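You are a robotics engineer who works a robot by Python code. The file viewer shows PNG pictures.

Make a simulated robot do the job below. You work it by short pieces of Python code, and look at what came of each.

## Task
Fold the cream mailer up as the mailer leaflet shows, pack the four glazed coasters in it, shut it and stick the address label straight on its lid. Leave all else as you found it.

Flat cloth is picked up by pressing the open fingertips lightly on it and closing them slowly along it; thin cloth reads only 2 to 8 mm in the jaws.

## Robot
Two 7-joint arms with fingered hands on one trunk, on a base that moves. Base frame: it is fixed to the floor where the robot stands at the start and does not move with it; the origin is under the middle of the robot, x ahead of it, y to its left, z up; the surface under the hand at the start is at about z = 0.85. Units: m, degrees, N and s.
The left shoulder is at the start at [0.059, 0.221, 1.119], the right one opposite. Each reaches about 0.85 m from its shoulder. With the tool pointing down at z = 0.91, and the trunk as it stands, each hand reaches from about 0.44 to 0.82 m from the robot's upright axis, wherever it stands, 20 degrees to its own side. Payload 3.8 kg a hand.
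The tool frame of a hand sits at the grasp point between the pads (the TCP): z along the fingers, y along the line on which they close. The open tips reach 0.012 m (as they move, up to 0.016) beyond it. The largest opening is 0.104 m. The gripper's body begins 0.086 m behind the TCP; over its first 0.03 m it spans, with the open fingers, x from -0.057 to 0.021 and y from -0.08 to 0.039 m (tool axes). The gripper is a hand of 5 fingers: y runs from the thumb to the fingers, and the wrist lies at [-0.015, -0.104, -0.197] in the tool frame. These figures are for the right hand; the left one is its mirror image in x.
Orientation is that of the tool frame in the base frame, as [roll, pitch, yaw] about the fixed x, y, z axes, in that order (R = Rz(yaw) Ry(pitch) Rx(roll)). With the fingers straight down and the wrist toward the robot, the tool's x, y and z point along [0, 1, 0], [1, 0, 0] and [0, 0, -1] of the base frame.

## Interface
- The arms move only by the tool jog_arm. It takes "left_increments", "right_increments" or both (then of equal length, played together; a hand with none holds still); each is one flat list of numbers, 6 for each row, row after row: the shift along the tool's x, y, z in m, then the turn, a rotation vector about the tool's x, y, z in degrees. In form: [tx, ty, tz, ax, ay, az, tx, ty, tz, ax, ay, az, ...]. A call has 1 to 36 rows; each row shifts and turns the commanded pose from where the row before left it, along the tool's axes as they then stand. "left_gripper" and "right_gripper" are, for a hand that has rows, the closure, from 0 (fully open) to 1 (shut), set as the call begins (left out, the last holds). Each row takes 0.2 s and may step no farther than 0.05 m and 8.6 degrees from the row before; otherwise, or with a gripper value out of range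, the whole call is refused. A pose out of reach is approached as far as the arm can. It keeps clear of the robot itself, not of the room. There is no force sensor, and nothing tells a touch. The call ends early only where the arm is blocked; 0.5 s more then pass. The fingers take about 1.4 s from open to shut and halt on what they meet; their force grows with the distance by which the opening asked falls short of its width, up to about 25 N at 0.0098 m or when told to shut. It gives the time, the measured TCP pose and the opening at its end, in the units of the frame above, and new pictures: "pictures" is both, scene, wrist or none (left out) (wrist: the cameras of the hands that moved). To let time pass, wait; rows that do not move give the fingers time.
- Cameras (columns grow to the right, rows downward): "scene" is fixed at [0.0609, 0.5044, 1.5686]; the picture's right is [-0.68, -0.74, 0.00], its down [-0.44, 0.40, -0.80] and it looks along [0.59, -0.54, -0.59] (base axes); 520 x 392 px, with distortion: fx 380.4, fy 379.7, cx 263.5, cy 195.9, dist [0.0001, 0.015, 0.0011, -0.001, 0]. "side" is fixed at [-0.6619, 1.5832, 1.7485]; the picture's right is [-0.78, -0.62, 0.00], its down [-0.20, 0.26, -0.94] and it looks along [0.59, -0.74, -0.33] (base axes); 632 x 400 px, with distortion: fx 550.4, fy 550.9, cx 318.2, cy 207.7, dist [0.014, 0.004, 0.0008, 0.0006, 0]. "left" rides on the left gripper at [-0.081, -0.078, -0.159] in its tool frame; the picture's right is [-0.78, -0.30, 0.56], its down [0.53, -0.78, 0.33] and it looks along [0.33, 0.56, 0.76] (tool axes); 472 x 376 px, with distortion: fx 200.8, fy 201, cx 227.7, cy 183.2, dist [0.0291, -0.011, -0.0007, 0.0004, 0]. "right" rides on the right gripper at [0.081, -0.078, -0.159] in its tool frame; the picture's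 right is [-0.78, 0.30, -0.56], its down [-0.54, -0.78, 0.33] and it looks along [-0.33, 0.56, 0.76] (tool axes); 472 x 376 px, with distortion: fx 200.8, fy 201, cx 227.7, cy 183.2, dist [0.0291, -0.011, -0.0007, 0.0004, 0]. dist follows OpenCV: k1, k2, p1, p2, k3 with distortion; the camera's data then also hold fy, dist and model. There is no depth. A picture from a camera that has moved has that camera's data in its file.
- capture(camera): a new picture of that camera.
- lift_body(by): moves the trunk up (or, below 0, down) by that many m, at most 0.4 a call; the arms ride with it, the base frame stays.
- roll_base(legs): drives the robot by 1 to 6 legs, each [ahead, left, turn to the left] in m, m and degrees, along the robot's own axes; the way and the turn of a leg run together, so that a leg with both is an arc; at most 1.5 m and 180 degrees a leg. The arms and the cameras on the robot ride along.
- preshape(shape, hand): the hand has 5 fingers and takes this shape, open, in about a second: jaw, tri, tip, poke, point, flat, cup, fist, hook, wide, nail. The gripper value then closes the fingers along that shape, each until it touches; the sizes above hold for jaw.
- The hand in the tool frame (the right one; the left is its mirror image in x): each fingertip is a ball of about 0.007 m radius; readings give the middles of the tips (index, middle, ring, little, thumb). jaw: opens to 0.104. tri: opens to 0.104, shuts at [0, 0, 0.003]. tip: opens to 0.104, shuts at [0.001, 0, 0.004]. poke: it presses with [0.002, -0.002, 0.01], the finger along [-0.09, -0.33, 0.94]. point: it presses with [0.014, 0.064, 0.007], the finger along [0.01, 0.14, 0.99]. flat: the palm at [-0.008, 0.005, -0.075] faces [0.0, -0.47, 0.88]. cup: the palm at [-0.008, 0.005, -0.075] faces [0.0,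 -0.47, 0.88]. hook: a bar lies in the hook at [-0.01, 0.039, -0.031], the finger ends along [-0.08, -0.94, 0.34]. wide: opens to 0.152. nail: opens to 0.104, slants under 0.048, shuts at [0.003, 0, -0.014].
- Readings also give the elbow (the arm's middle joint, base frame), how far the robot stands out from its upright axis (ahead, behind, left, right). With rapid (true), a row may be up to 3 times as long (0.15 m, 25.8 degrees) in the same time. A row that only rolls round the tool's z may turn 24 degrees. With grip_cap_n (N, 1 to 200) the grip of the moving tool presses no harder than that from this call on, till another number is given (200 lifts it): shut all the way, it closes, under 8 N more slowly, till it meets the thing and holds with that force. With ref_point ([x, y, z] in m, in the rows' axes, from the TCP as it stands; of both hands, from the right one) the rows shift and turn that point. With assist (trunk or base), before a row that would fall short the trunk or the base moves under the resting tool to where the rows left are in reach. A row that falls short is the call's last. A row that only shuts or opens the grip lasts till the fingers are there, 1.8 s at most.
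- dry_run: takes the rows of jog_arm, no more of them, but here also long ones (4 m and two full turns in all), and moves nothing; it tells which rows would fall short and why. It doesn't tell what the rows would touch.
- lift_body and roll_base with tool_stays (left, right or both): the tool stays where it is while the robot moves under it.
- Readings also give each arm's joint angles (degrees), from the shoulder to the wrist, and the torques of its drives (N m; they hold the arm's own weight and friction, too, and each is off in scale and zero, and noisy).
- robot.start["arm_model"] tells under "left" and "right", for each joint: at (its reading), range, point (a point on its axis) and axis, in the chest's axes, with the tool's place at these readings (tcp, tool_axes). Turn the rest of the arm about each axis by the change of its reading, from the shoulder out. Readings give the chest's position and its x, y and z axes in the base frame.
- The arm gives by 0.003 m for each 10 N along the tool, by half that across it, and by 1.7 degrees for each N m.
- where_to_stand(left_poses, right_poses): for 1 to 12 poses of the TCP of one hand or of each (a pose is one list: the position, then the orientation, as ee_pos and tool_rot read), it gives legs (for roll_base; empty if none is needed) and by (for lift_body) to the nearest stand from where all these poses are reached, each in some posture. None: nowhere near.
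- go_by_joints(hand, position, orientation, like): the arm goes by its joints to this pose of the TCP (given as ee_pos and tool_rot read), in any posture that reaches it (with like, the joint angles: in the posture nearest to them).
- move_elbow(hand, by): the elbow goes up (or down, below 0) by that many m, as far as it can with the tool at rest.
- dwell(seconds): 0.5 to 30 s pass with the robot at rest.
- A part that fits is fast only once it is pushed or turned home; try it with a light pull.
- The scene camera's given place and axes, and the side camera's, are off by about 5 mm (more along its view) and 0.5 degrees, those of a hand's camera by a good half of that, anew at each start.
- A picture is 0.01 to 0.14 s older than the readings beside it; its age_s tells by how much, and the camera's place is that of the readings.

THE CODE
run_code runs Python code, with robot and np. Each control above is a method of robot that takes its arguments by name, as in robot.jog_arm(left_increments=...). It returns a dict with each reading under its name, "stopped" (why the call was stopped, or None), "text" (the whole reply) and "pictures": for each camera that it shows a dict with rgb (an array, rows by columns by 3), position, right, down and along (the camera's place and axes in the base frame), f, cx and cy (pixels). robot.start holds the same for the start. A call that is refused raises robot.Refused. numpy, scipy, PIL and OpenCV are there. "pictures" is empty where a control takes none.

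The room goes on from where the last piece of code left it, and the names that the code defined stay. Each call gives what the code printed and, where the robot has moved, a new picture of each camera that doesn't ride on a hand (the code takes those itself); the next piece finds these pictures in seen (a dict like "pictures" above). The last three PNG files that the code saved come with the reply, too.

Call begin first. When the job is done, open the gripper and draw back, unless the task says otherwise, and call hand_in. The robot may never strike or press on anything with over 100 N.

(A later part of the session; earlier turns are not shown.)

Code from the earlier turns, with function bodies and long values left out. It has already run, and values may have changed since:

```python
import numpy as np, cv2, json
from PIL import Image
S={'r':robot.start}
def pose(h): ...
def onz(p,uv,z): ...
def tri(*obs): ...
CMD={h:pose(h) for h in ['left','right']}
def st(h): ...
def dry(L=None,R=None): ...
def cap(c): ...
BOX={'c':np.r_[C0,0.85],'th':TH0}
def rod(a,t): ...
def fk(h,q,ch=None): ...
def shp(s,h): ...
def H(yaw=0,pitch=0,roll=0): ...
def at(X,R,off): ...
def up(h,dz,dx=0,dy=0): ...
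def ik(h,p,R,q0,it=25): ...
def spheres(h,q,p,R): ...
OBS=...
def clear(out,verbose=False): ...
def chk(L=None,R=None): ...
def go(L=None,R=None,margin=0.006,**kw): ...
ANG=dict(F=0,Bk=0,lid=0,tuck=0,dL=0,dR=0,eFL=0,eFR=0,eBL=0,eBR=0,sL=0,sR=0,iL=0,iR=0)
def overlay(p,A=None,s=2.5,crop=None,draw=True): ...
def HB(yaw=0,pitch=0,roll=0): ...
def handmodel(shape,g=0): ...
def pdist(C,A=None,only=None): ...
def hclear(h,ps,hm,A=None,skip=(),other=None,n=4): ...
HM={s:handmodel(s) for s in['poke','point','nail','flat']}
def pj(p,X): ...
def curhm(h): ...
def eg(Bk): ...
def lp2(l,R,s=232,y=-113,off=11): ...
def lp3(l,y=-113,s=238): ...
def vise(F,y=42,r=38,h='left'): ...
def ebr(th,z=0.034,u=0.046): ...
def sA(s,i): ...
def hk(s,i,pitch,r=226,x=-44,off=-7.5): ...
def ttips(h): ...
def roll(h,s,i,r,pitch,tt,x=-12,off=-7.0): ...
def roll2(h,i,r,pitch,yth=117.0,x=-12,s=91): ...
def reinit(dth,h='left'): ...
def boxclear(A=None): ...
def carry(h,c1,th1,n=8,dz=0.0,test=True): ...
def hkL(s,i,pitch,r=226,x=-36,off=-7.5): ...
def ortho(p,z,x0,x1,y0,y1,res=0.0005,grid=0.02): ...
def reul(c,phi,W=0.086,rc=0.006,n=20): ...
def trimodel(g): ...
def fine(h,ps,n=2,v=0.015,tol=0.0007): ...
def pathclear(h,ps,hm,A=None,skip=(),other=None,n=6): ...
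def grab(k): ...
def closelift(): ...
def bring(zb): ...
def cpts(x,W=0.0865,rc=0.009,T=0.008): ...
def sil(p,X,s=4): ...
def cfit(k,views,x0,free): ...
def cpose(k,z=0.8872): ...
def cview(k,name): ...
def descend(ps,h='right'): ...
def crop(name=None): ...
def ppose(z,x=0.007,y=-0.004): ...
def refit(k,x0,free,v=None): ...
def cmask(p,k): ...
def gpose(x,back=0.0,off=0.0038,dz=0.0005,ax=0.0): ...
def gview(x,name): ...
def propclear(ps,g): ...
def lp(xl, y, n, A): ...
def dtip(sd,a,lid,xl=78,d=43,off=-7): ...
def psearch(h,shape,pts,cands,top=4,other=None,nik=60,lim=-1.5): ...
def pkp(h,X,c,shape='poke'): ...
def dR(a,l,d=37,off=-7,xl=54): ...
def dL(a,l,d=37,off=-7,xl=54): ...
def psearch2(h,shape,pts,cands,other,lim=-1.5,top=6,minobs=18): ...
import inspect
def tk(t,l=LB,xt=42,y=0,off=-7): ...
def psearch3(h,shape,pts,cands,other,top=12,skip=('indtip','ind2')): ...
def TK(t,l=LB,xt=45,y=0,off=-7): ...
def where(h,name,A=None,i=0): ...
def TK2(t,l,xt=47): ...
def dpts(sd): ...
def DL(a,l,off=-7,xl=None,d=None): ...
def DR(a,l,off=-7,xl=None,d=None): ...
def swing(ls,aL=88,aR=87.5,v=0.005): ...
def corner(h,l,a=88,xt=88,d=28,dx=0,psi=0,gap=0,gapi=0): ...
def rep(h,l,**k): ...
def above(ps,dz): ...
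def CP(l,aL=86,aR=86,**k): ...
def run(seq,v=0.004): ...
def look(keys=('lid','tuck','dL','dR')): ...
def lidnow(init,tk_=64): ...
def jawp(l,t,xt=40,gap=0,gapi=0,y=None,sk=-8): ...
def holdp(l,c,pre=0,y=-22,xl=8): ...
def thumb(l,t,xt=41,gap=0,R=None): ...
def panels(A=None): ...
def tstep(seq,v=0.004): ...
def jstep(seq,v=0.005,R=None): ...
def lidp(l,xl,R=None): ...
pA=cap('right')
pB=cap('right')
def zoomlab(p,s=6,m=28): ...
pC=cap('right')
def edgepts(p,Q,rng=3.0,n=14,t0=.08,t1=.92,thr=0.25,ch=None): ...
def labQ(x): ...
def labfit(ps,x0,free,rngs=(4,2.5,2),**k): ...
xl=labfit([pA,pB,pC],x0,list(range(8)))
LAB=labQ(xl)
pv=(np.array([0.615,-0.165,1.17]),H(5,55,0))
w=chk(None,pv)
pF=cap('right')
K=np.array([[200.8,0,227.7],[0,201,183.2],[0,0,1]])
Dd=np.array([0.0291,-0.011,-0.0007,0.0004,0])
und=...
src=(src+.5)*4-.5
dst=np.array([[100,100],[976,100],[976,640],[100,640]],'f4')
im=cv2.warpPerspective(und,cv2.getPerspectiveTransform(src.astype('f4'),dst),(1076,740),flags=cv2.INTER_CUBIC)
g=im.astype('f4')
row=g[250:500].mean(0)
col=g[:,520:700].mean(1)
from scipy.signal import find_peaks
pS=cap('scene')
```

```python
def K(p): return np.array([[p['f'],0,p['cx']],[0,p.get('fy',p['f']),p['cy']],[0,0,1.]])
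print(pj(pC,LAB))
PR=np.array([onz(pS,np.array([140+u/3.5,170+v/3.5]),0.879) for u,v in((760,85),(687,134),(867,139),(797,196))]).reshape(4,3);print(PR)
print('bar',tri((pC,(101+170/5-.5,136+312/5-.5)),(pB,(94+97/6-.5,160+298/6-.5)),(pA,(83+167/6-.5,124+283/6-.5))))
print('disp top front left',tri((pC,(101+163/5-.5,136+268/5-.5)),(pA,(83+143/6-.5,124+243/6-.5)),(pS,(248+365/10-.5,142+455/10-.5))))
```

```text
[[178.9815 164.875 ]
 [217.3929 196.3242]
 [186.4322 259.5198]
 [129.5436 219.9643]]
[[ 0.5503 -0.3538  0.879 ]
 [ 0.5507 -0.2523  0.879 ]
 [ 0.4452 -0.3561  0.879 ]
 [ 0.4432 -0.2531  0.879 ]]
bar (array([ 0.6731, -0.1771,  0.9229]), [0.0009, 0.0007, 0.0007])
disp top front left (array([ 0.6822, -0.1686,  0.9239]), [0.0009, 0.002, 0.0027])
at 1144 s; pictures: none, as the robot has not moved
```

```python
OBS['coasters']=([0.39,-0.415,0.85],[0.61,-0.198,0.866])
for i,c_ in enumerate(PR): OBS['prop%d'%i]=([c_[0]-.022,c_[1]-.022,0.85],[c_[0]+.022,c_[1]+.022,0.881])
OBS['disp']=([0.682,-0.285,0.85],[0.785,-0.166,0.9245]);OBS['bar']=([0.673,-0.276,0.919],[0.684,-0.176,0.9245])
ANG.update(lid=92,tuck=90,Bk=89,dl=3);BOX['c']=np.array([0.5045,0.0213,0.85]);BOX['th']=5.3
HJs=handmodel('jaw',0.8)
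for yaw in(0,-6,-12):
  for pt_ in(54,58,61,64):
    R=H(yaw,pt_,0);ps=at(np.array([0.663,-0.218,0.926]),R,[0,0,0.003])
    q,e=ik('right',*ps,S['r']['right_joint angles'],80);sp=spheres('right',q,*ps)
    C=np.array([s[1] for s in sp]);r_=np.array([s[2] for s in sp]);o=[]
    for k,(a,b) in OBS.items():
        d=np.linalg.norm(np.maximum(0,np.maximum(a-C,C-b)),axis=1)-r_;o.append((round(d.min()*1000,1),k,sp[d.argmin()][0]))
    dd=min((round((v-r_).min()*1000,1),k,sp[(v-r_).argmin()][0]) for k,v in pdist(C).items())
    print(yaw,pt_,sorted(o)[:2],dd,hclear('right',ps,HJs,None,(),None,3),np.round(q).astype(int).tolist())
```

```text
0 54 [(np.float64(24.1), 'prop3', 'wrist'), (np.float64(36.8), 'coasters', 'wrist')] (np.float64(39.8), 'sR', 'cam') [(6.8, 'bar', 'indtip'), (9.5, 'disp', 'indtip'), (38.4, 'prop3', 'flange')] [28, 17, -10, 83, -23, -14, 42]
0 58 [(np.float64(9.1), 'prop3', 'wrist'), (np.float64(21.2), 'coasters', 'wrist')] (np.float64(30.7), 'sR', 'cam') [(7.5, 'bar', 'indtip'), (10.6, 'disp', 'indtip'), (22.8, 'prop3', 'flange')] [26, 11, -4, 81, -30, -7, 42]
0 61 [(np.float64(-1.4), 'prop3', 'wrist'), (np.float64(9.7), 'coasters', 'wrist')] (np.float64(25.1), 'sR', 'cam') [(8.0, 'bar', 'indtip'), (11.0, 'prop3', 'flange'), (11.3, 'disp', 'indtip')] [26, 7, 0, 79, -35, -1, 41]
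0 64 [(np.float64(-10.5), 'prop3', 'wrist'), (np.float64(-1.3), 'coasters', 'wrist')] (np.float64(21.2), 'sR', 'cam') [(-0.8, 'prop3', 'flange'), (8.5, 'bar', 'indtip'), (12.1, 'disp', 'indtip')] [26, 3, 5, 77, -38, 5, 39]
-6 54 [(np.float64(30.7), 'prop3', 'wrist'), (np.float64(34.8), 'coasters', 'wrist')] (np.float64(29.5), 'sR', 'cam') [(6.8, 'bar', 'indtip'), (9.2, 'disp', 'indtip'), (29.5, 'sR', 'cam')] [27, 10, -7, 83, -38, -18, 49]
-6 58 [(np.float64(18.0), 'prop3', 'wrist'), (np.float64(19.1), 'coasters', 'wrist')] (np.float64(18.0), 'sR', 'cam') [(7.5, 'bar', 'indtip'), (10.2, 'disp', 'indtip'), (18.0, 'sR', 'cam')] [26, 3, 1, 81, -47, -9, 49]
-6 61 [(np.float64(8.1), 'coasters', 'wrist'), (np.float64(10.4), 'prop3', 'wrist')] (np.float64(10.3), 'sR', 'cam') [(8.0, 'bar', 'indtip'), (10.3, 'sR', 'cam'), (11.0, 'disp', 'indtip')] [26, -3, 8, 80, -54, -1, 47]
-6 64 [(np.float64(-2.1), 'coasters', 'wrist'), (np.float64(5.4), 'prop3', 'wrist')] (np.float64(4.2), 'sR', 'cam') [(4.2, 'sR', 'cam'), (4.8, 'prop3', 'flange'), (7.9, 'eFR', 'cam')] [28, -10, 16, 78, -57, 7, 43]
-12 54 [(np.float64(36.4), 'coasters', 'wrist'), (np.float64(41.4), 'prop3', 'wrist')] (np.float64(24.3), 'sR', 'cam') [(6.8, 'bar', 'indtip'), (9.0, 'disp', 'indtip'), (24.3, 'sR', 'cam')] [28, 6, -6, 82, -52, -23, 58]
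-12 58 [(np.float64(20.0), 'coasters', 'wrist'), (np.float64(28.9), 'prop3', 'wrist')] (np.float64(11.3), 'sR', 'cam') [(7.5, 'bar', 'indtip'), (10.0, 'disp', 'indtip'), (11.3, 'sR', 'cam')] [27, -2, 2, 81, -68, -13, 63]
-12 61 [(np.float64(13.0), 'coasters', 'wrist'), (np.float64(22.1), 'table', 'wrist')] (np.float64(1.5), 'sR', 'cam') [(1.5, 'sR', 'cam'), (3.5, 'iR', 'cam'), (7.0, 'eFR', 'cam')] [32, -22, 27, 79, -83, 7, 54]
-12 64 [(np.float64(-9.2), 'coasters', 'wrist'), (np.float64(2.0), 'prop3', 'wrist')] (np.float64(-7.9), 'sR', 'cam') [(-7.9, 'sR', 'cam'), (-4.6, 'iR', 'cam'), (-1.6, 'eFR', 'cam')] [26, 4, -4, 77, -100, -18, 102]
at 1144 s; pictures: none, as the robot has not moved
```

```python
am=robot.start['arm_model']['right']
try: print([(j['range']) for j in am['joints']])
except Exception as e: print(am)
def scan(ps,seeds=12,hm=HJs):
    rs=np.random.RandomState(0);out=[]
    for k in range(seeds):
        q0=np.array(S['r']['right_joint angles'],float);q0[4]=rs.uniform(-170,170);q0[6]=rs.uniform(-150,150);q0[5]=rs.uniform(-80,80)
        q,e=ik('right',*ps,q0,120)
        if e<0.001 and not any(np.abs(q-o).max()<25 for o in out): out.append(q)
    return out
for nm,X,be in(('pick',(0.661,-0.232,0.926),8),('place',(0.462,-0.005,0.937),21)):
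    for yaw in(0,5):
        R=H(yaw,90+be,180);ps=at(np.array(X),R,[0,0,0.003])
        print(nm,yaw,hclear('right',ps,HJs,None,(),None,4))
        for q in scan(ps): 
            print('   ',np.round(q).astype(int).tolist(),np.round(fk('right',q)[2][3],3))
```

```text
{'at': [62.49, 73.23, -18.76, 122.37, -104.99, 96.5, -143.54], 'range': [[-66.0, 170.0], [-23.0, 147.0], [-147.0, 147.0], [2.0, 144.0], [-164.0, 164.0], [-115.0, 115.0], [-172.0, 172.0]], 'point': [[0.0397, -0.152, 0.0002], [0.0397, -0.2211, 0.0002], [0.0621, -0.3049, -0.0114], [0.1354, -0.4979, -0.018], [0.2016, -0.4583, 0.059], [0.3049, -0.3265, 0.2064], [0.3451, -0.3265, 0.1688]], 'axis': [[0.0, -1.0, 0.0], [-0.4617, 0.0, -0.887], [0.2559, -0.9575, -0.1332], [-0.6557, -0.2731, 0.7039], [0.4629, 0.591, 0.6606], [-0.4066, 0.8038, -0.4342], [0.7301, 0.0002, -0.6833]], 'slides': [False, False, False, False, False, False, False], 'tcp': [0.4417, -0.3115, 0.03], 'tool_axes': [[-0.0007, 1.0, -0.0004], [0.9851, 0.0007, 0.1719], [0.1719, -0.0003, -0.9851]]}
pick 0 [(9.0, 'bar', 'indtip'), (15.4, 'disp', 'indtip'), (16.8, 'prop1', 'ind0'), (20.8, 'coasters', 'ring1')]
    [46, -21, 30, 82, 162, 67, -25] [ 0.178 -0.105  0.978]
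    [67, 45, -67, 82, -141, 54, 45] [ 0.193 -0.382  1.074]
    [96, 46, -109, 82, -129, 41, 63] [ 0.214 -0.384  1.164]
    [42, -12, 19, 82, -10, -69, 164] [ 0.172 -0.143  0.958]
    [52, 36, -41, 82, -150, 61, 33] [ 0.18  -0.353  1.017]
    [51, 36, -40, 82, 29, -61, -148] [ 0.179 -0.351  1.015]
pick 5 [(8.6, 'bar', 'indtip'), (14.9, 'disp', 'indtip'), (16.8, 'prop1', 'mid0'), (20.2, 'coasters', 'ring1')]
    [71, 48, -73, 82, -134, 48, 41] [ 0.19  -0.393  1.091]
    [95, 48, -108, 82, -125, 37, 54] [ 0.207 -0.392  1.16 ]
    [40, -2, 10, 82, 2, -71, 167] [ 0.169 -0.19   0.948]
    [46, 32, -30, 82, -150, 62, 20] [ 0.171 -0.34   0.995]
    [49, -23, 37, 82, 164, 68, -35] [ 0.184 -0.098  0.988]
    [55, 41, -48, 82, 38, -56, -150] [ 0.179 -0.372  1.036]
place 0 [(-3.8, 'F', 'mid1'), (-2.0, 'lid', 'mid2'), (-0.5, 'tuck', 'mid2'), (56.2, 'table', 'mid1')]
    [19, -19, -24, 112, 153, 100, 16] [ 0.064 -0.091  0.915]
    [117, 21, -122, 112, -116, 63, 102] [ 0.254 -0.275  1.26 ]
    [72, 29, -77, 112, -141, 92, 78] [ 0.236 -0.308  1.07 ]
place 5 [(-3.6, 'F', 'mid1'), (-1.8, 'lid', 'mid2'), (-0.5, 'tuck', 'mid2'), (56.2, 'table', 'mid1')]
    [19, -16, -24, 114, 159, 100, 12] [ 0.067 -0.106  0.911]
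    [116, 25, -121, 114, -118, 61, 96] [ 0.252 -0.292  1.253]
    [67, 30, -72, 114, -143, 92, 70] [ 0.224 -0.316  1.051]
    [50, 23, -55, 114, 24, -99, -123] [ 0.192 -0.285  0.985]
at 1144 s; pictures: none, as the robot has not moved
```

```python
pl=[(np.array([0.46,0.17,1.02]),HB(-28,42,0))]
pr=[(np.array([0.56,-0.24,1.08]),H(0,35,0)),(np.array([0.55,-0.245,1.02]),H(0,15,0))]
w=chk(pl,pr);print(sorted((v,k) for k,v in w.items())[:3])
go(L=pl,R=pr,v=0.03)
shp('jaw','right');shp('poke','left');go(gl=1.0,gr=0.75,q=True);go(gl=1.0,gr=0.75,q=True)
p,R=CMD['right'];W=p+R@np.array([-0.015,-0.104,-0.197]);ax=R@np.array([0,.6,.8])
FL={}
for sg in(1,-1):
    path=[]
    for a in range(10,181,10):
        Rn=rod(ax,np.radians(sg*a))@R;path.append((W-Rn@np.array([-0.015,-0.104,-0.197]),Rn))
    w=chk(None,path);print(sg,sorted((v,k) for k,v in w.items())[:3]);FL[sg]=path
    print(pathclear('right',path,HJs,n=1),np.round(path[-1][0],3))
```

```text
{} {'left': array([ 21.,  53., -23., 130.,  22., -37.,  36.]), 'right': array([ 43.,  42., -17., 107.,  32., -78.,  26.])}
[((0.09, 6, 'palm'), 'left shelf'), ((0.127, 10, 'palm'), 'right vase'), ((0.145, 0, 'palm'), 'right leaflet')]
left p [0.4611 0.1693 1.0209] err mm [ 1.1 -0.7  0.9] rot err [-0.1 -0.1  0.1] w 0.0436 q [21.9, 53.7, -23.2, 130.2, 20.9, -37.0, 37.4] elb [0.0321, 0.4732, 1.0079]
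right p [ 0.5509 -0.2431  1.0217] err mm [0.9 1.9 1.7] rot err [-0.1  0.1 -0.2] w 0.0 q [43.1, 40.4, -16.5, 106.5, 30.5, -79.0, 25.4] elb [0.149, -0.3782, 1.0081]
{} {'right': array([ 45., -13.,  22., 107.,  -9., -89., 157.])}
1 [((0.122, 4, 'palm'), 'right vase'), ((0.135, 23, 'fore'), 'right table'), ((0.149, 0, 'palm'), 'right ledge')]
[(114.7, 'ledge', 'thtip'), (118.9, 'vase', 'lit0'), (127.9, 'prop1', 'thtip')] [ 0.593 -0.275  1.075]
{} {'right': array([  67.,   63.,  -53.,  107.,   46.,  -64., -135.])}
-1 [((0.129, 0, 'palm'), 'right vase'), ((0.145, 15, 'palm'), 'right ledge'), ((0.157, 26, 'palm'), 'right prop1')]
[(105.5, 'vase', 'thtip'), (123.5, 'prop1', 'thtip'), (125.9, 'ledge', 'ringtip')] [ 0.593 -0.275  1.075]
at 1151 s; pictures: scene, side
```

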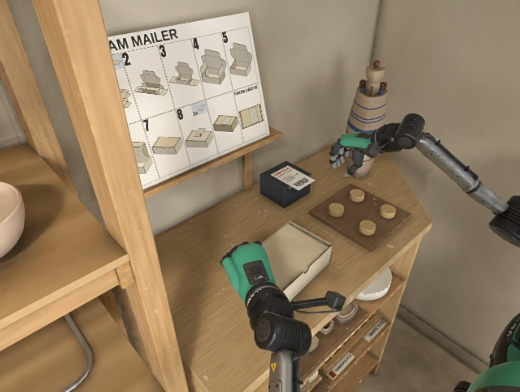

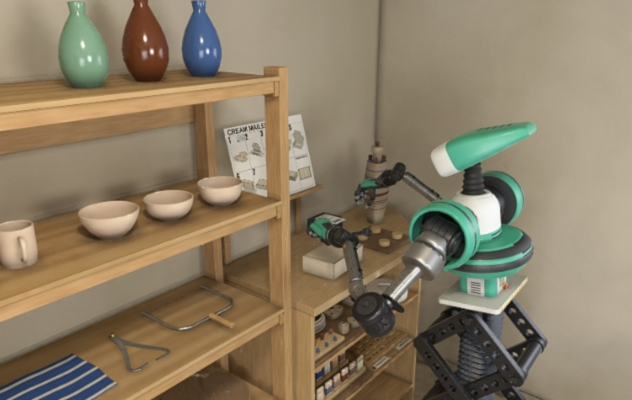

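```python
go(R=FL[-1],v=0.03,w=7)
go(gr=1.0,cap=5,q=True);go(gr=1.0,q=True);print(ttips('right'),S['r']['right_width'])
pK=cap('right');Image.fromarray(overlay(pK,None,2,None,False)).save('a0.png')
go(gr=0.8,q=True);go(gr=0.8);print(ttips('right'))
```

```text
right p [ 0.5951 -0.2733  1.0771] err mm [1.9 1.7 2. ] rot err [ 0.   0.1 -0.3] w 0.0254 q [67.4, 62.2, -53.0, 106.2, 45.5, -64.7, -135.3] elb [0.137, -0.4441, 1.1143]
[[ 0.0063  0.0056  0.0038]
 [-0.0106  0.0031  0.0043]
 [-0.0272  0.0041  0.0007]
 [-0.0431  0.0044 -0.0116]
 [-0.0001 -0.005   0.0033]] 0.0
right p [ 0.5951 -0.2732  1.0771] err mm [1.9 1.8 2. ] rot err [ 0.   0.1 -0.2] w 0.0204 q [67.4, 62.2, -53.0, 106.2, 45.5, -64.7, -135.3] elb [0.137, -0.4441, 1.1143]
[[ 0.0052  0.0175  0.004 ]
 [-0.0115  0.0176  0.0043]
 [-0.0273  0.0187 -0.0003]
 [-0.0424  0.0196 -0.0126]
 [ 0.0002 -0.0173  0.0029]]
at 1162 s; pictures: scene, side, a0.png
```

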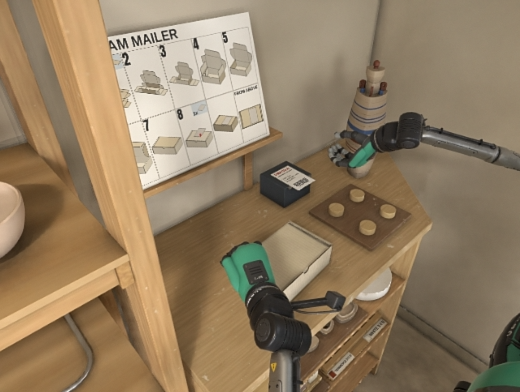

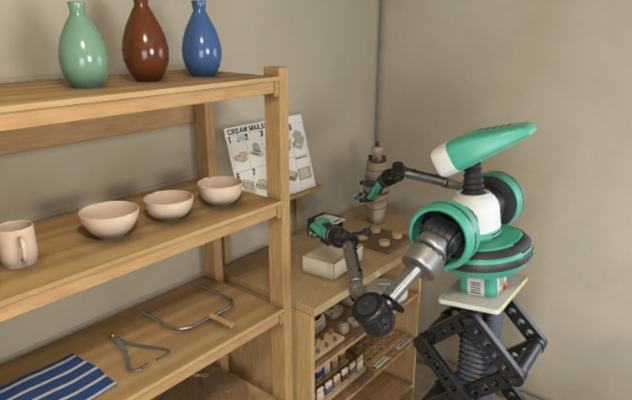

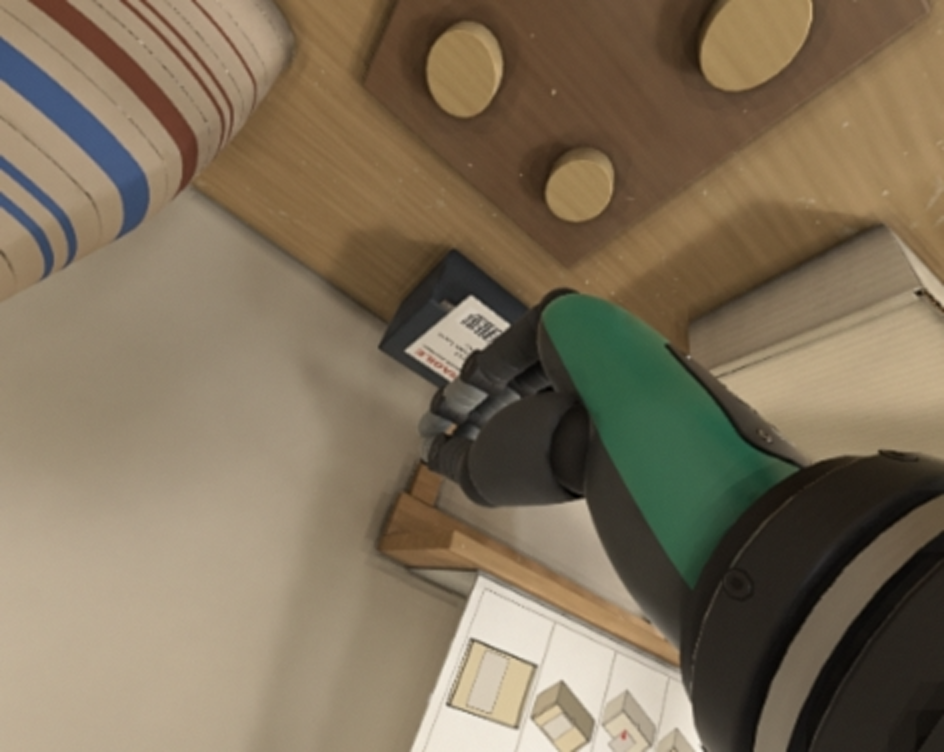

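```python
RL=H(0.7,96,180);TO=np.array([0,0,0.0035])
def LP(x,y,z,R=None): return at(np.array([x,y,z]),RL if R is None else R,TO)
pr=[LP(0.615,-0.24,1.0),LP(0.625,-0.229,0.95),LP(0.628,-0.229,0.927)]
print(pathclear('right',pr,HJs));w=chk(None,pr);print(sorted((v,k) for k,v in w.items())[:3]);print(dry(None,pr)['text'][:100])
go(R=pr[:2],v=0.02);fine('right',pr[2],v=0.01)
pD=cap('right');pS=cap('scene');pL=cap('left')
xd=labfit([pD],xl,[0,1,2,3],rngs=(5,3,2))
def drawq(p,Q,s=2.5,crop=None):
    im=overlay(p,None,s,crop,False).copy();o=np.array(crop[:2]) if crop else 0
    uv=(pj(p,Q)-o+.5)*s-.5
    cv2.polylines(im,[np.round(uv*8).astype(np.int32)],True,(255,0,0),1,cv2.LINE_AA,3);return im
Image.fromarray(drawq(pD,labQ(xd),4,(110,130,330,330))).save('a0.png');Image.fromarray(drawq(pS,labQ(xl),8,(240,130,360,230))).save('a1.png')
```

```text
[(10.9, 'prop1', 'mid0'), (18.9, 'coasters', 'mid1'), (47.1, 'bar', 'indtip'), (122.2, 'ledge', 'ringtip')]
{'right coasters': (0.034, 9, 'palm'), 'right prop1': (0.019, 9, 'palm')} {'right': array([  60.,   50.,  -61.,   93.,   34.,  -55., -131.])}
[((0.019, 9, 'palm'), 'right prop1'), ((0.034, 9, 'palm'), 'right coasters'), ((0.05, 9, 'palm'), 'right table')]
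every row is in reach
right fingertips at the last pose, as now bent (base frame): [[0.628, -0.233, 0.911], [0.628, -0.216, 0.91], [0.624, -0.2, 0.91], [0.611, -0.186, 0.909], [0.631, -0.227, 0.946]]
every row is in reach
right fingertips at the last pose, as now bent (base frame): [[0.628, -0.233, 
right p [ 0.6232 -0.2272  0.9528] err mm [1.7 1.8 2.4] rot err [-0.1 -0.2 -0.2] w 0.0204 q [61.3, 50.4, -59.7, 94.8, 35.5, -58.3, -131.9] elb [0.1688, -0.4056, 1.067]
fine right [ 0.4 -0.4 -0.8]
[ 705.4 -227.   931.7    0.1   -0.5    0.3  112.8   75.3] med 0.02 [46]
at 1166 s; pictures: scene, side, a0.png, a1.png
```

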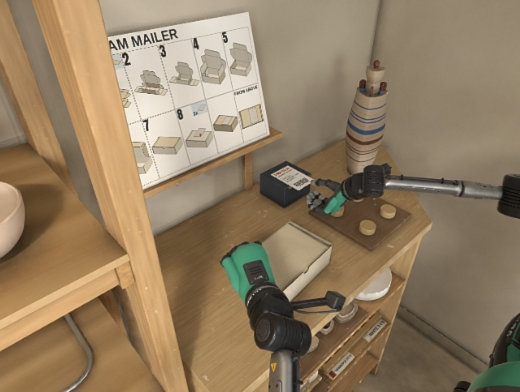

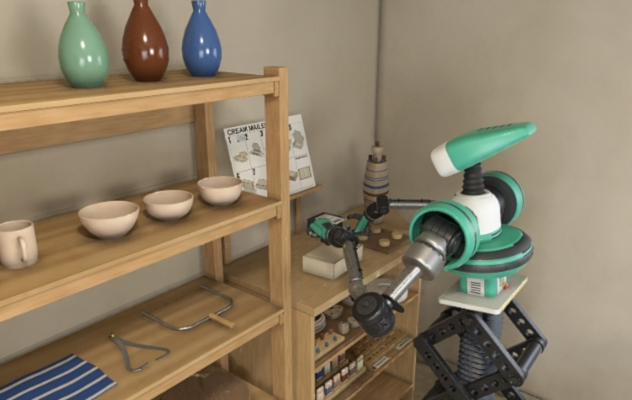

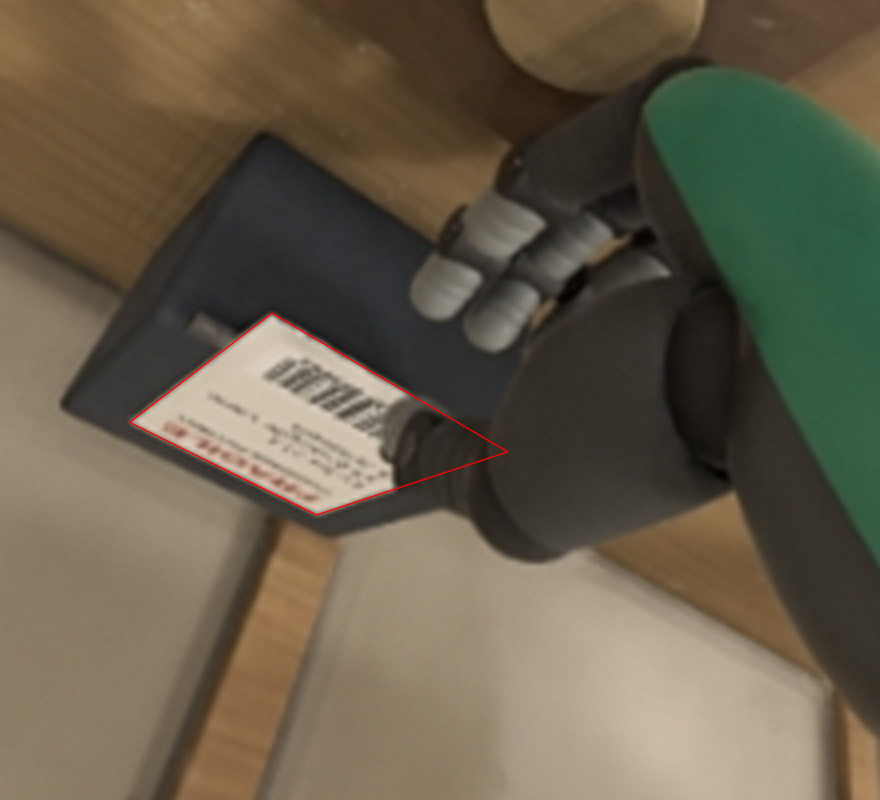

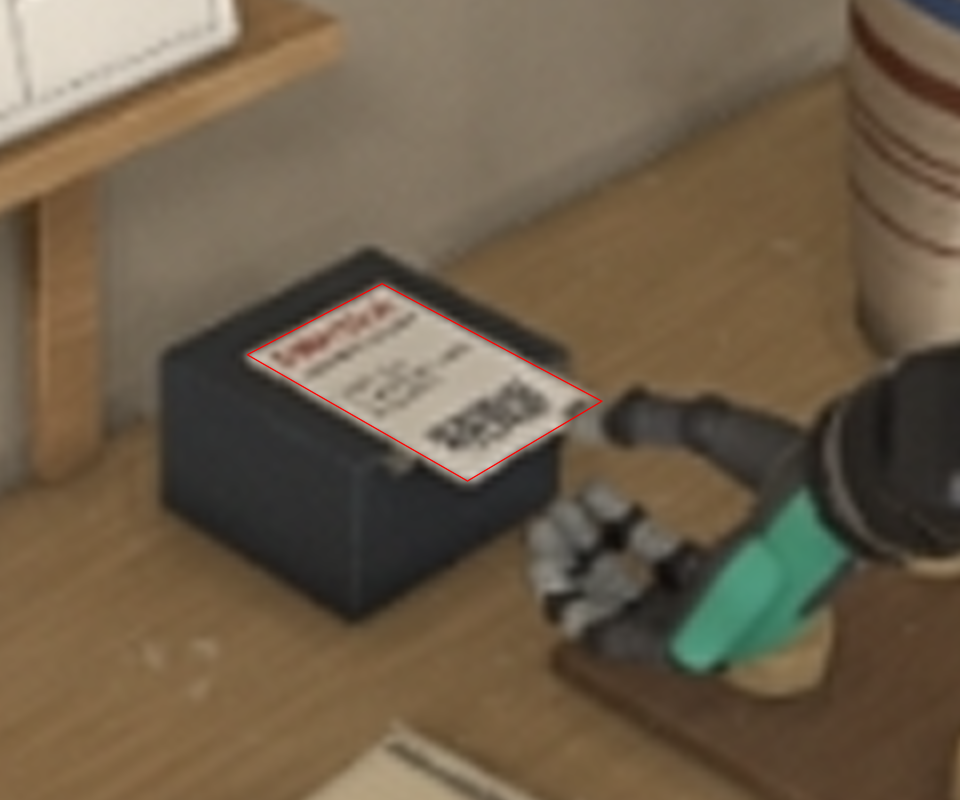

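```python
def drawtips(p,h,s,crop,Q=None):
    im=overlay(p,None,s,crop,False).copy() if Q is None else drawq(p,Q,s,crop);X=pose(h)[0]+ttips(h)@pose(h)[1].T
    for x in X:
        u=(pj(p,x[None])[0]-np.array(crop[:2])+.5)*s-.5;r=0.007*p['f']/((x-p['position'])@np.array(p['along']))*s
        cv2.circle(im,(int(u[0]*8),int(u[1]*8)),int(r*8),(0,255,255),1,cv2.LINE_AA,3)
    return im
Image.fromarray(drawtips(pD,'right',9,(170,170,270,270),labQ(xd))).save('a0.png')
Image.fromarray(drawtips(pS,'right',14,(285,160,345,220),labQ(xl))).save('a1.png')
uv=pj(pL,pose('right')[0][None])[0];print(uv);c0=(uv-[45,40]).astype(int)
Image.fromarray(drawtips(pL,'right',11,(c0[0],c0[1],c0[0]+80,c0[1]+70),labQ(xl))).save('a2.png')
print(pose('right')[0]+ttips('right')@pose('right')[1].T)
```

```text
[406.5621  96.1332]
[[ 0.6271 -0.2346  0.9088]
 [ 0.6272 -0.2179  0.9087]
 [ 0.6224 -0.2021  0.908 ]
 [ 0.6099 -0.1872  0.9084]
 [ 0.6296 -0.2296  0.9435]]
at 1166 s; pictures: a0.png, a1.png, a2.png
```

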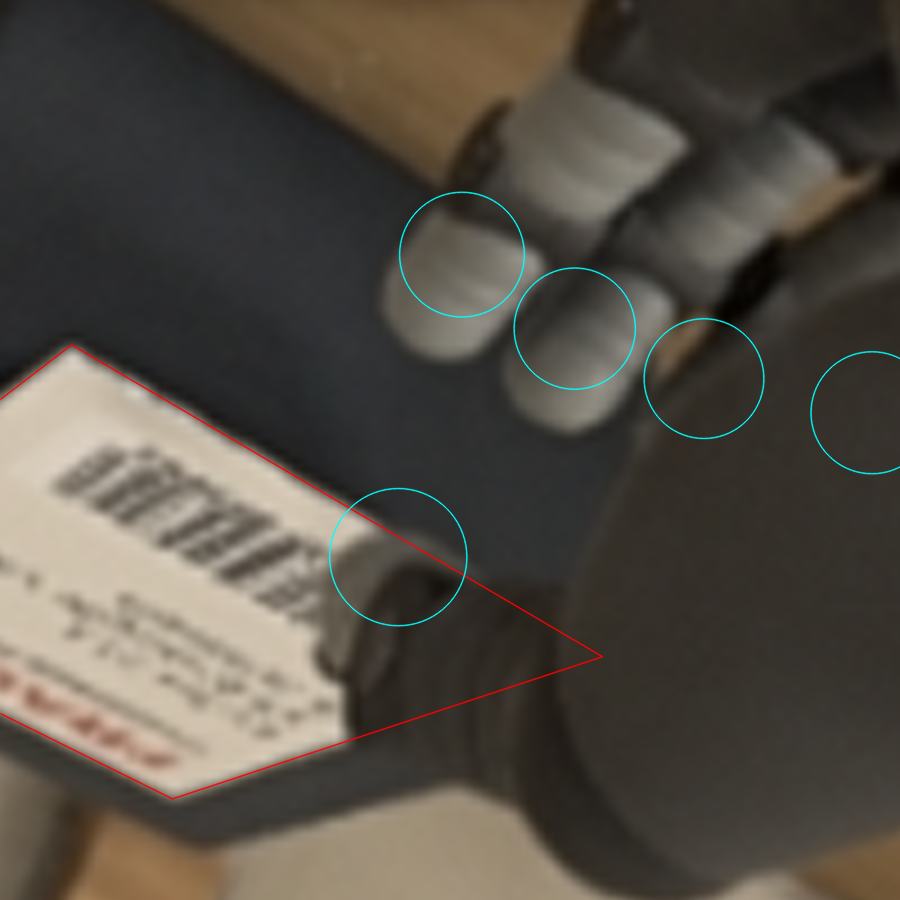

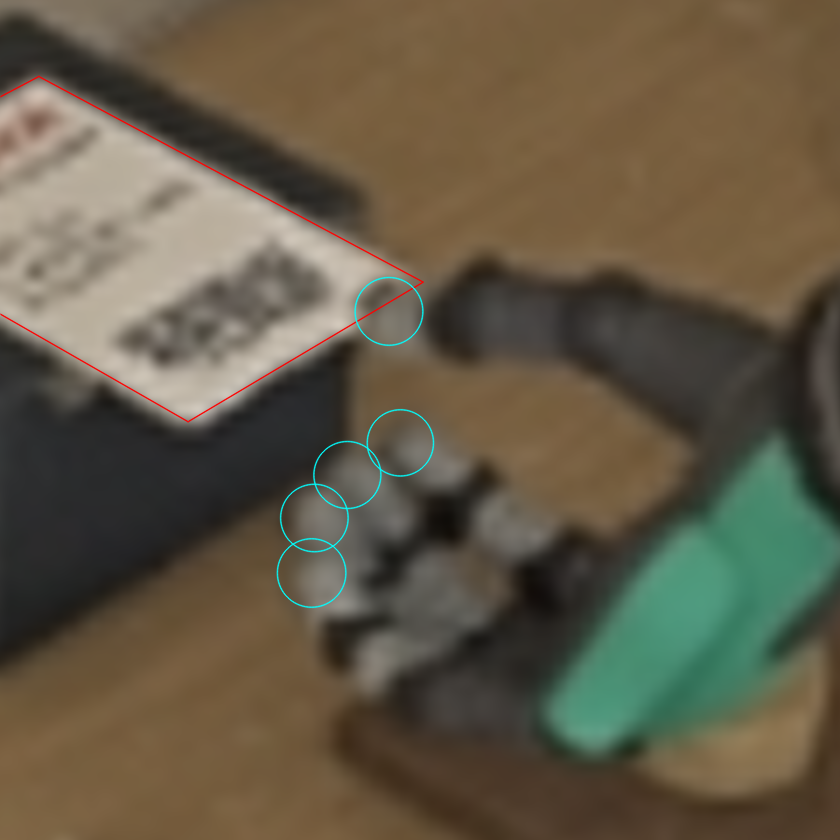

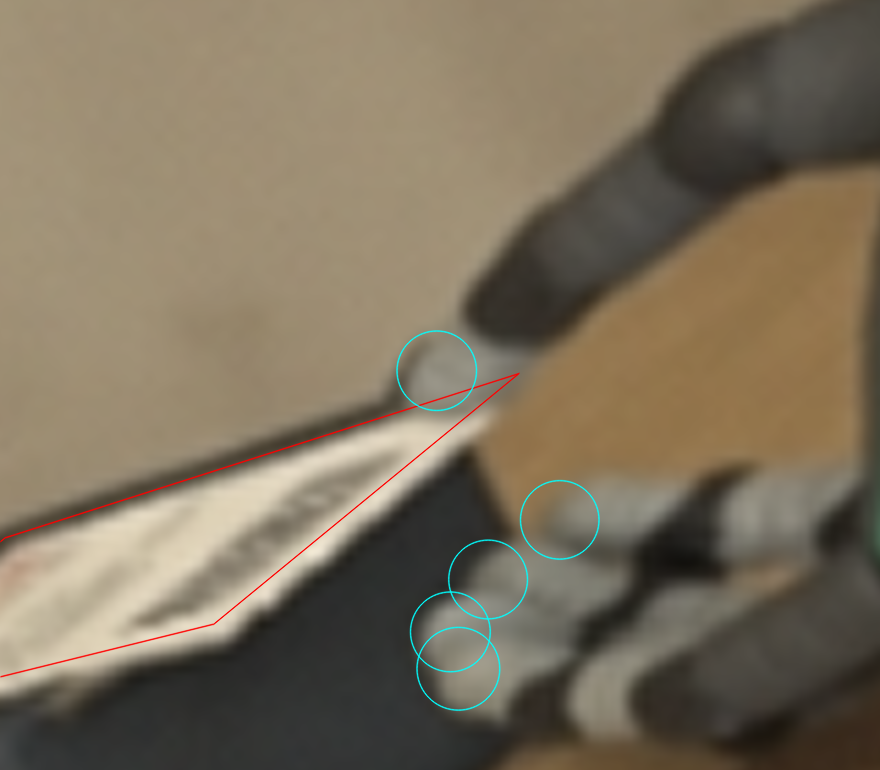

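```python
def shiftcam(p,duv,rng=0.195):
    q=dict(p);q['position']=np.array(p['position'])-(np.array(p['right'])*duv[0]+np.array(p['down'])*duv[1])*rng/p['f'];return q
xd2=labfit([shiftcam(pD,(-1.5,4.7))],xl,[0,1,2,3],rngs=(5,3,2))
fine('right',LP(0.659,-0.229,0.927),v=0.006)
pD=cap('right');pS=cap('scene');pL=cap('left')
xd2=labfit([shiftcam(pD,(-1.5,4.7))],xd2,[0,1,2,3],rngs=(3,2))
Image.fromarray(drawtips(pD,'right',7,(150,160,280,290))).save('a0.png')
Image.fromarray(drawtips(pS,'right',14,(275,155,335,215))).save('a1.png')
uv=pj(pL,pose('right')[0][None])[0];c0=(uv-[45,40]).astype(int)
Image.fromarray(drawtips(pL,'right',11,(c0[0],c0[1],c0[0]+80,c0[1]+70))).save('a2.png')
print(pose('right')[0]+ttips('right')@pose('right')[1].T)
```

```text
[ 702.8 -228.3  927.9    0.1   -0.5    0.3  112.8   75.3] med 0.02 [46]
fine right [ 0.3  1.2 -1.1]
[ 703.  -227.7  926.     0.    -0.5    0.3  112.8   75.3] med 0.01 [41]
[[ 0.6581 -0.233   0.9085]
 [ 0.6581 -0.2163  0.9084]
 [ 0.6532 -0.2005  0.9077]
 [ 0.6406 -0.1856  0.9081]
 [ 0.6605 -0.2279  0.9432]]
at 1169 s; pictures: scene, side, a0.png, a1.png, a2.png
```

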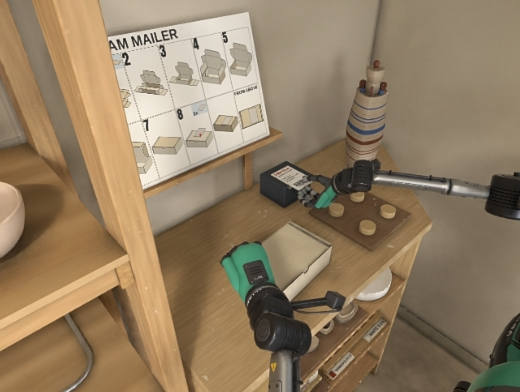

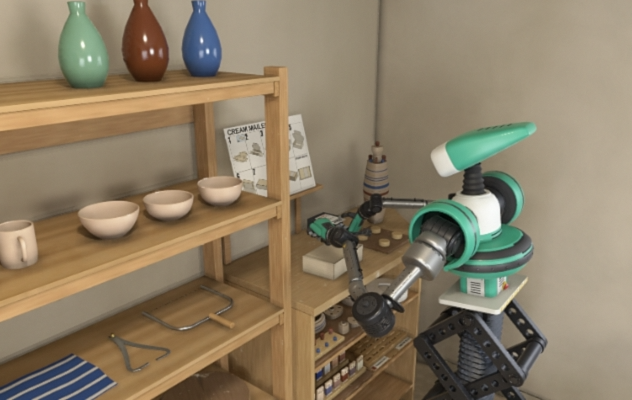

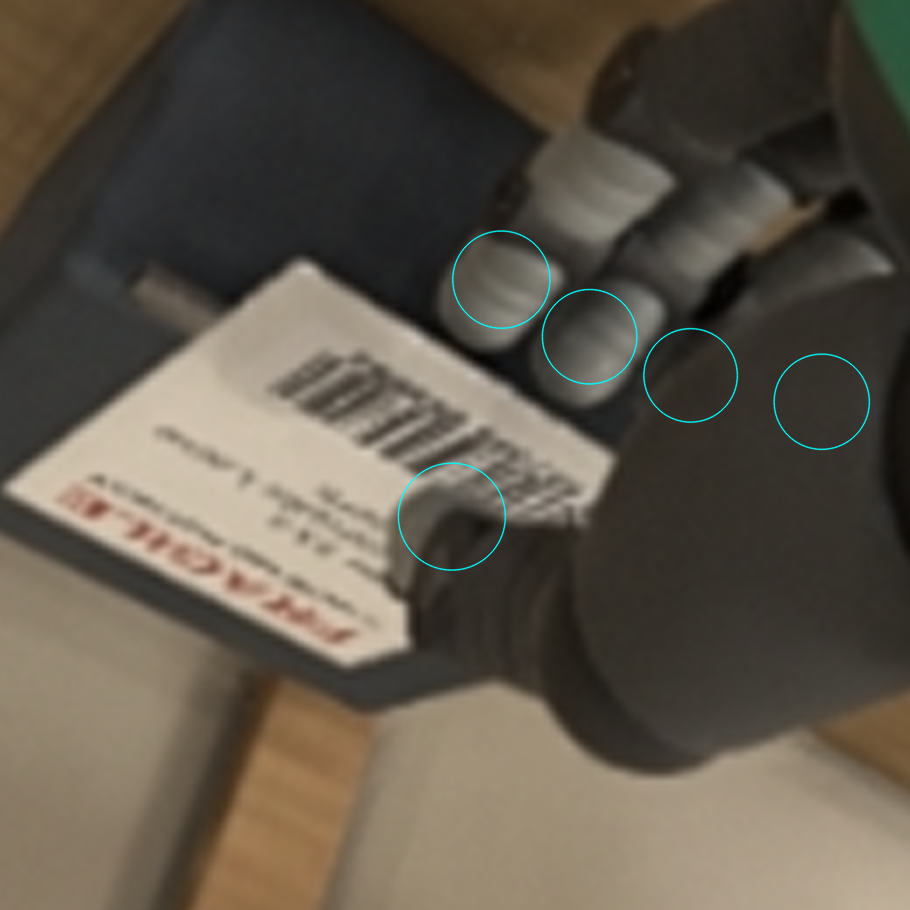

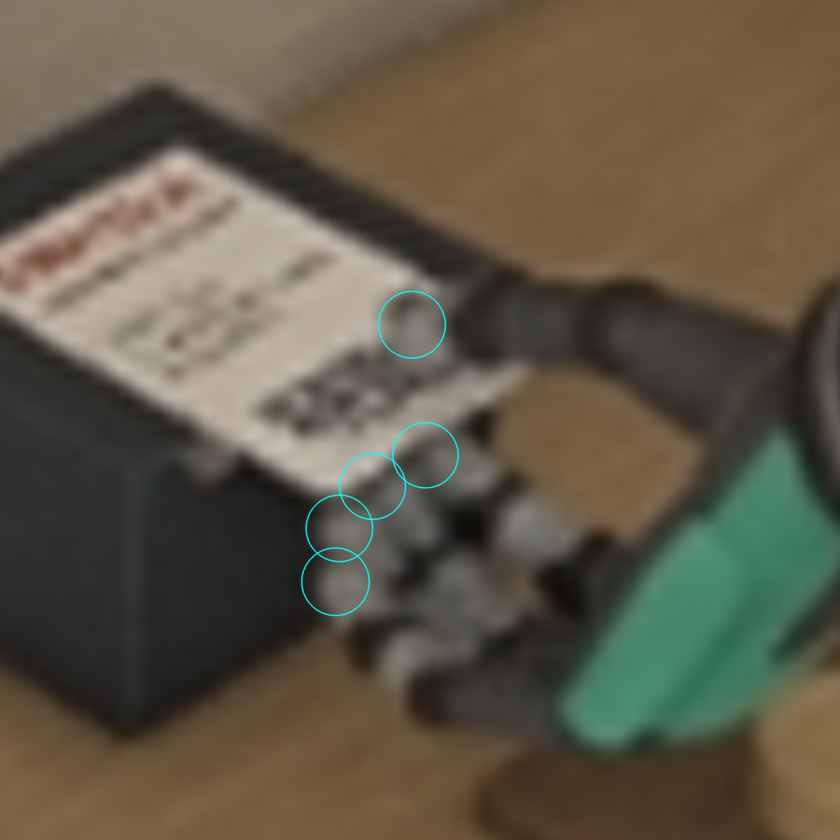

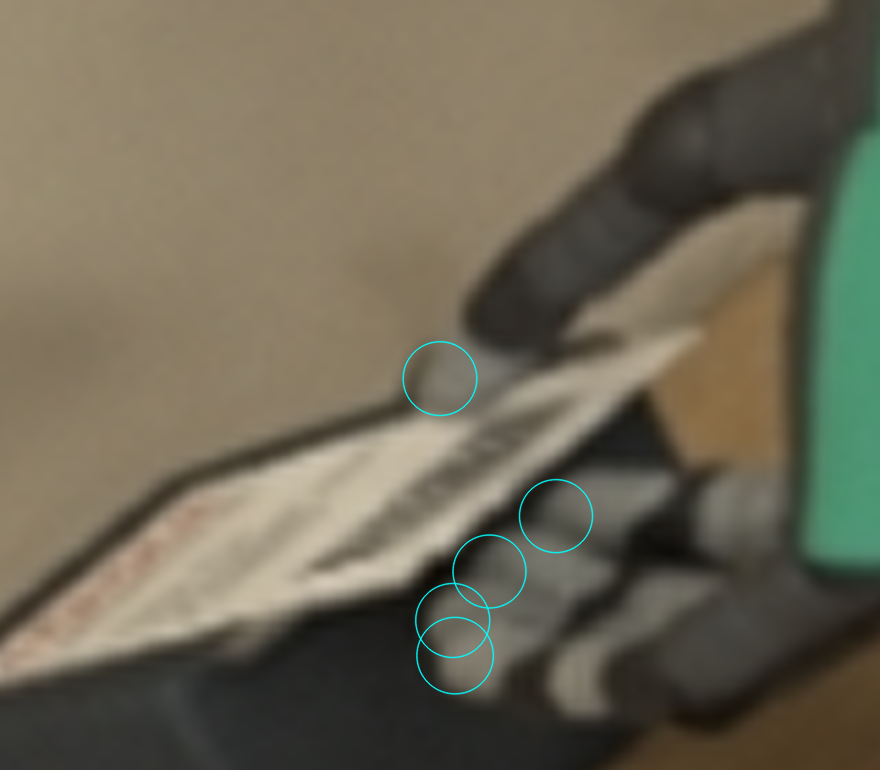

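```python
go(R=up('right',0.002,0.0005),v=0.003,q=True);st('right')
go(gr=0.9,cap=6,q=True);go(gr=1.0,cap=6,q=True);go(gr=1.0,q=True);go(gr=1.0)
print(ttips('right'))
def lablook(cr=(110,150,280,300)):
    global pD,pS,pL
    pD=cap('right');pS=cap('scene');pL=cap('left')
    Image.fromarray(overlay(pD,None,5,cr,False)).save('a0.png')
    uv=pj(pS,pose('right')[0][None])[0];c0=np.maximum((uv-[55,45]).astype(int),0)
    Image.fromarray(overlay(pS,None,9,(c0[0],c0[1],c0[0]+90,c0[1]+85),False)).save('a1.png')
    Image.fromarray(overlay(pL,None,2,None,False)).save('a2.png')
lablook()
```

```text
right p [ 0.6564 -0.2296  0.9281] err mm [2.2 0.4 1. ] rot err [ 0.  -0.2  0.2] w 0.0204 q [62.4, 44.7, -60.9, 83.8, 35.4, -53.5, -135.6] elb [0.1859, -0.3813, 1.0593]
right p [ 0.6561 -0.2297  0.9283] err mm [1.9 0.3 1.2] rot err [-0.1 -0.1  0. ] w 0.0001 q [62.4, 44.8, -60.9, 83.9, 35.3, -53.5, -135.5] elb [0.1859, -0.3813, 1.0593]
[[ 0.0058  0.0053  0.0038]
 [-0.0113  0.0053  0.0028]
 [-0.0272  0.002   0.0008]
 [-0.0423  0.0017 -0.0113]
 [ 0.0003 -0.0071  0.0025]]
at 1172 s; pictures: scene, side, a0.png, a1.png, a2.png
```

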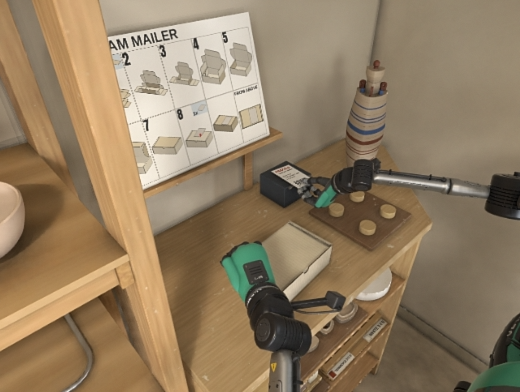

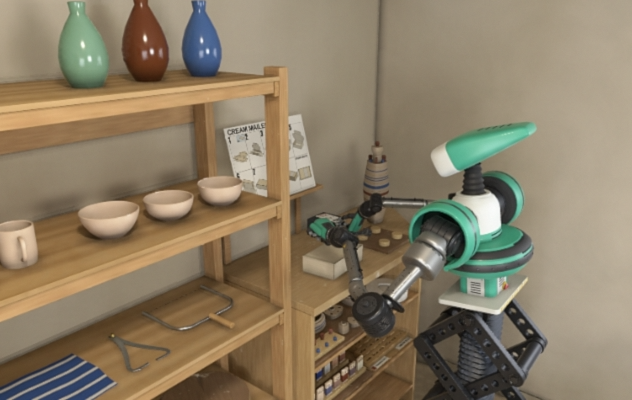

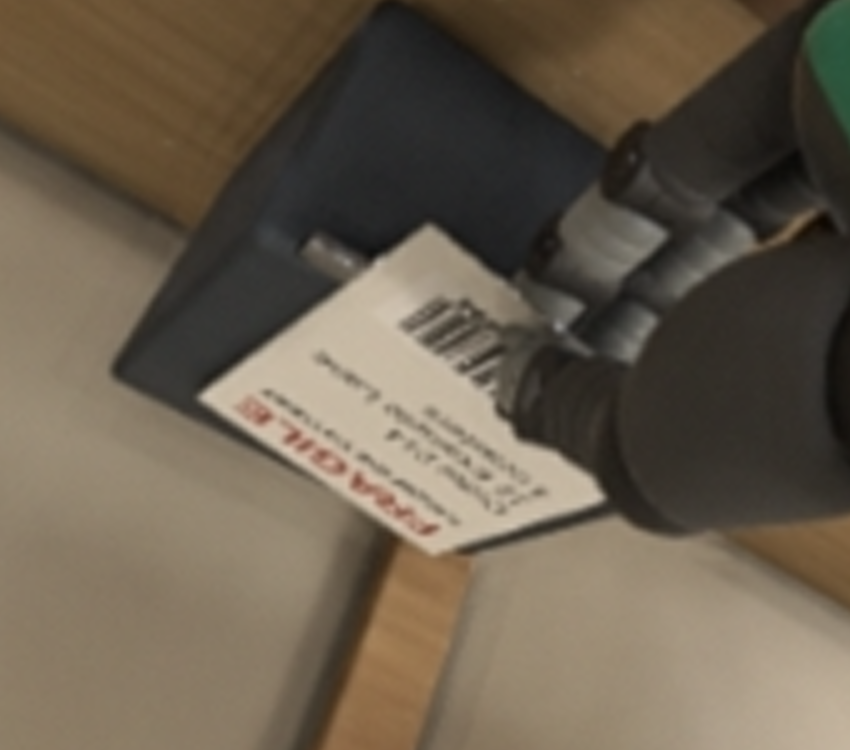

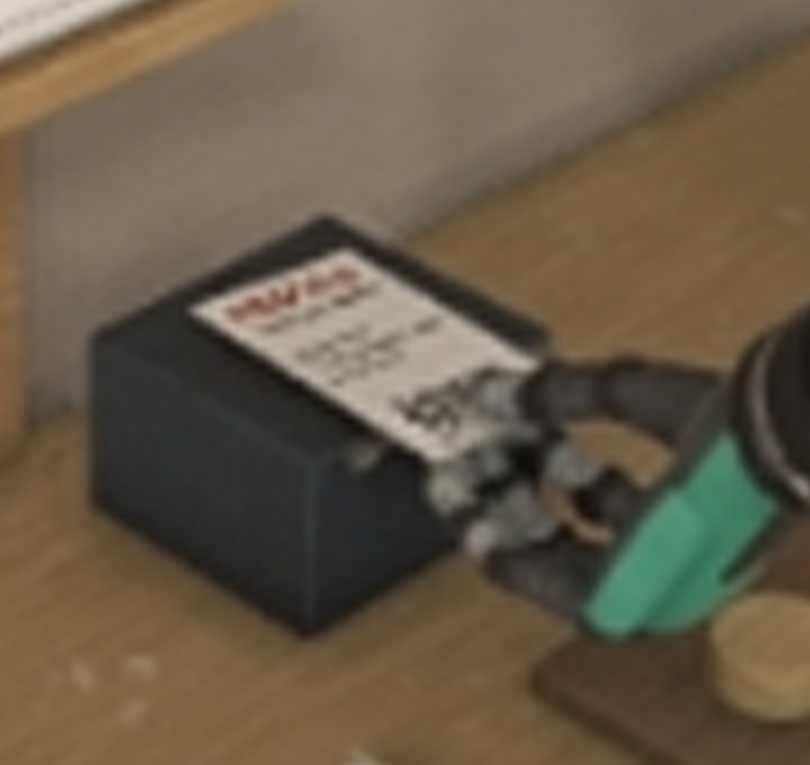

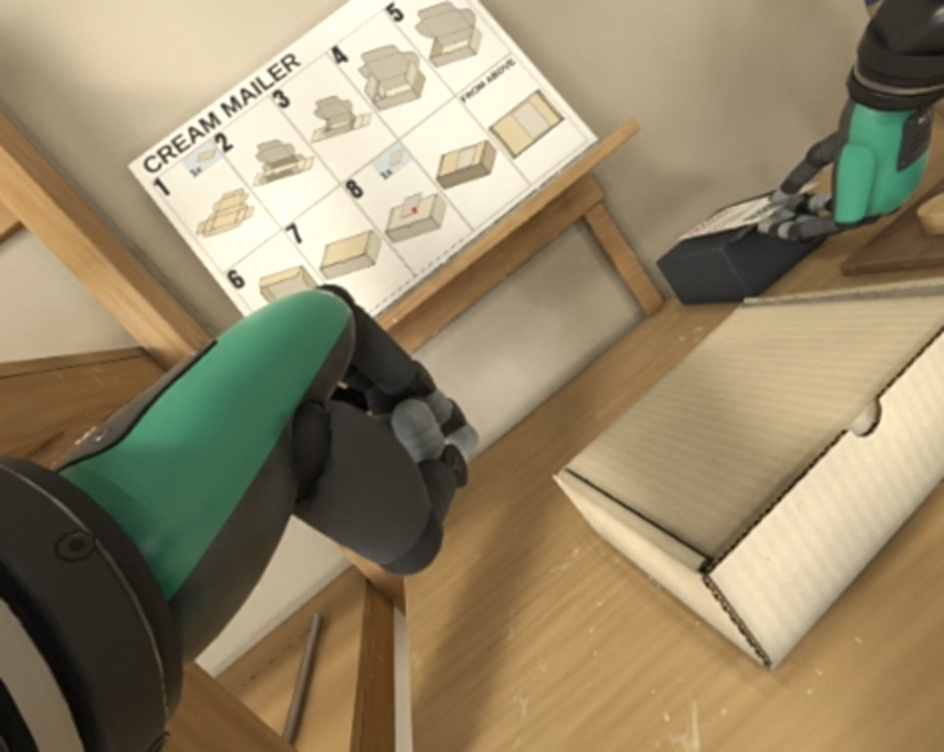

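```python
go(R=up('right',0.012,-0.004),v=0.003,q=True)
go(R=up('right',0.03,-0.03),v=0.008)
print(ttips('right'))
lablook()
```

```text
right p [ 0.6214 -0.2278  0.9708] err mm [1.2 2.2 1.7] rot err [ 0.  -0.2  0.1] w 0.0001 q [62.8, 51.1, -59.0, 96.2, 37.3, -60.3, -132.8] elb [0.1703, -0.4082, 1.0733]
[[ 0.0064  0.0062  0.0045]
 [-0.0105  0.0037  0.0029]
 [-0.0277  0.0028 -0.0004]
 [-0.0423  0.0017 -0.0113]
 [-0.0003 -0.007   0.0036]]
at 1175 s; pictures: scene, side, a0.png, a1.png, a2.png
```

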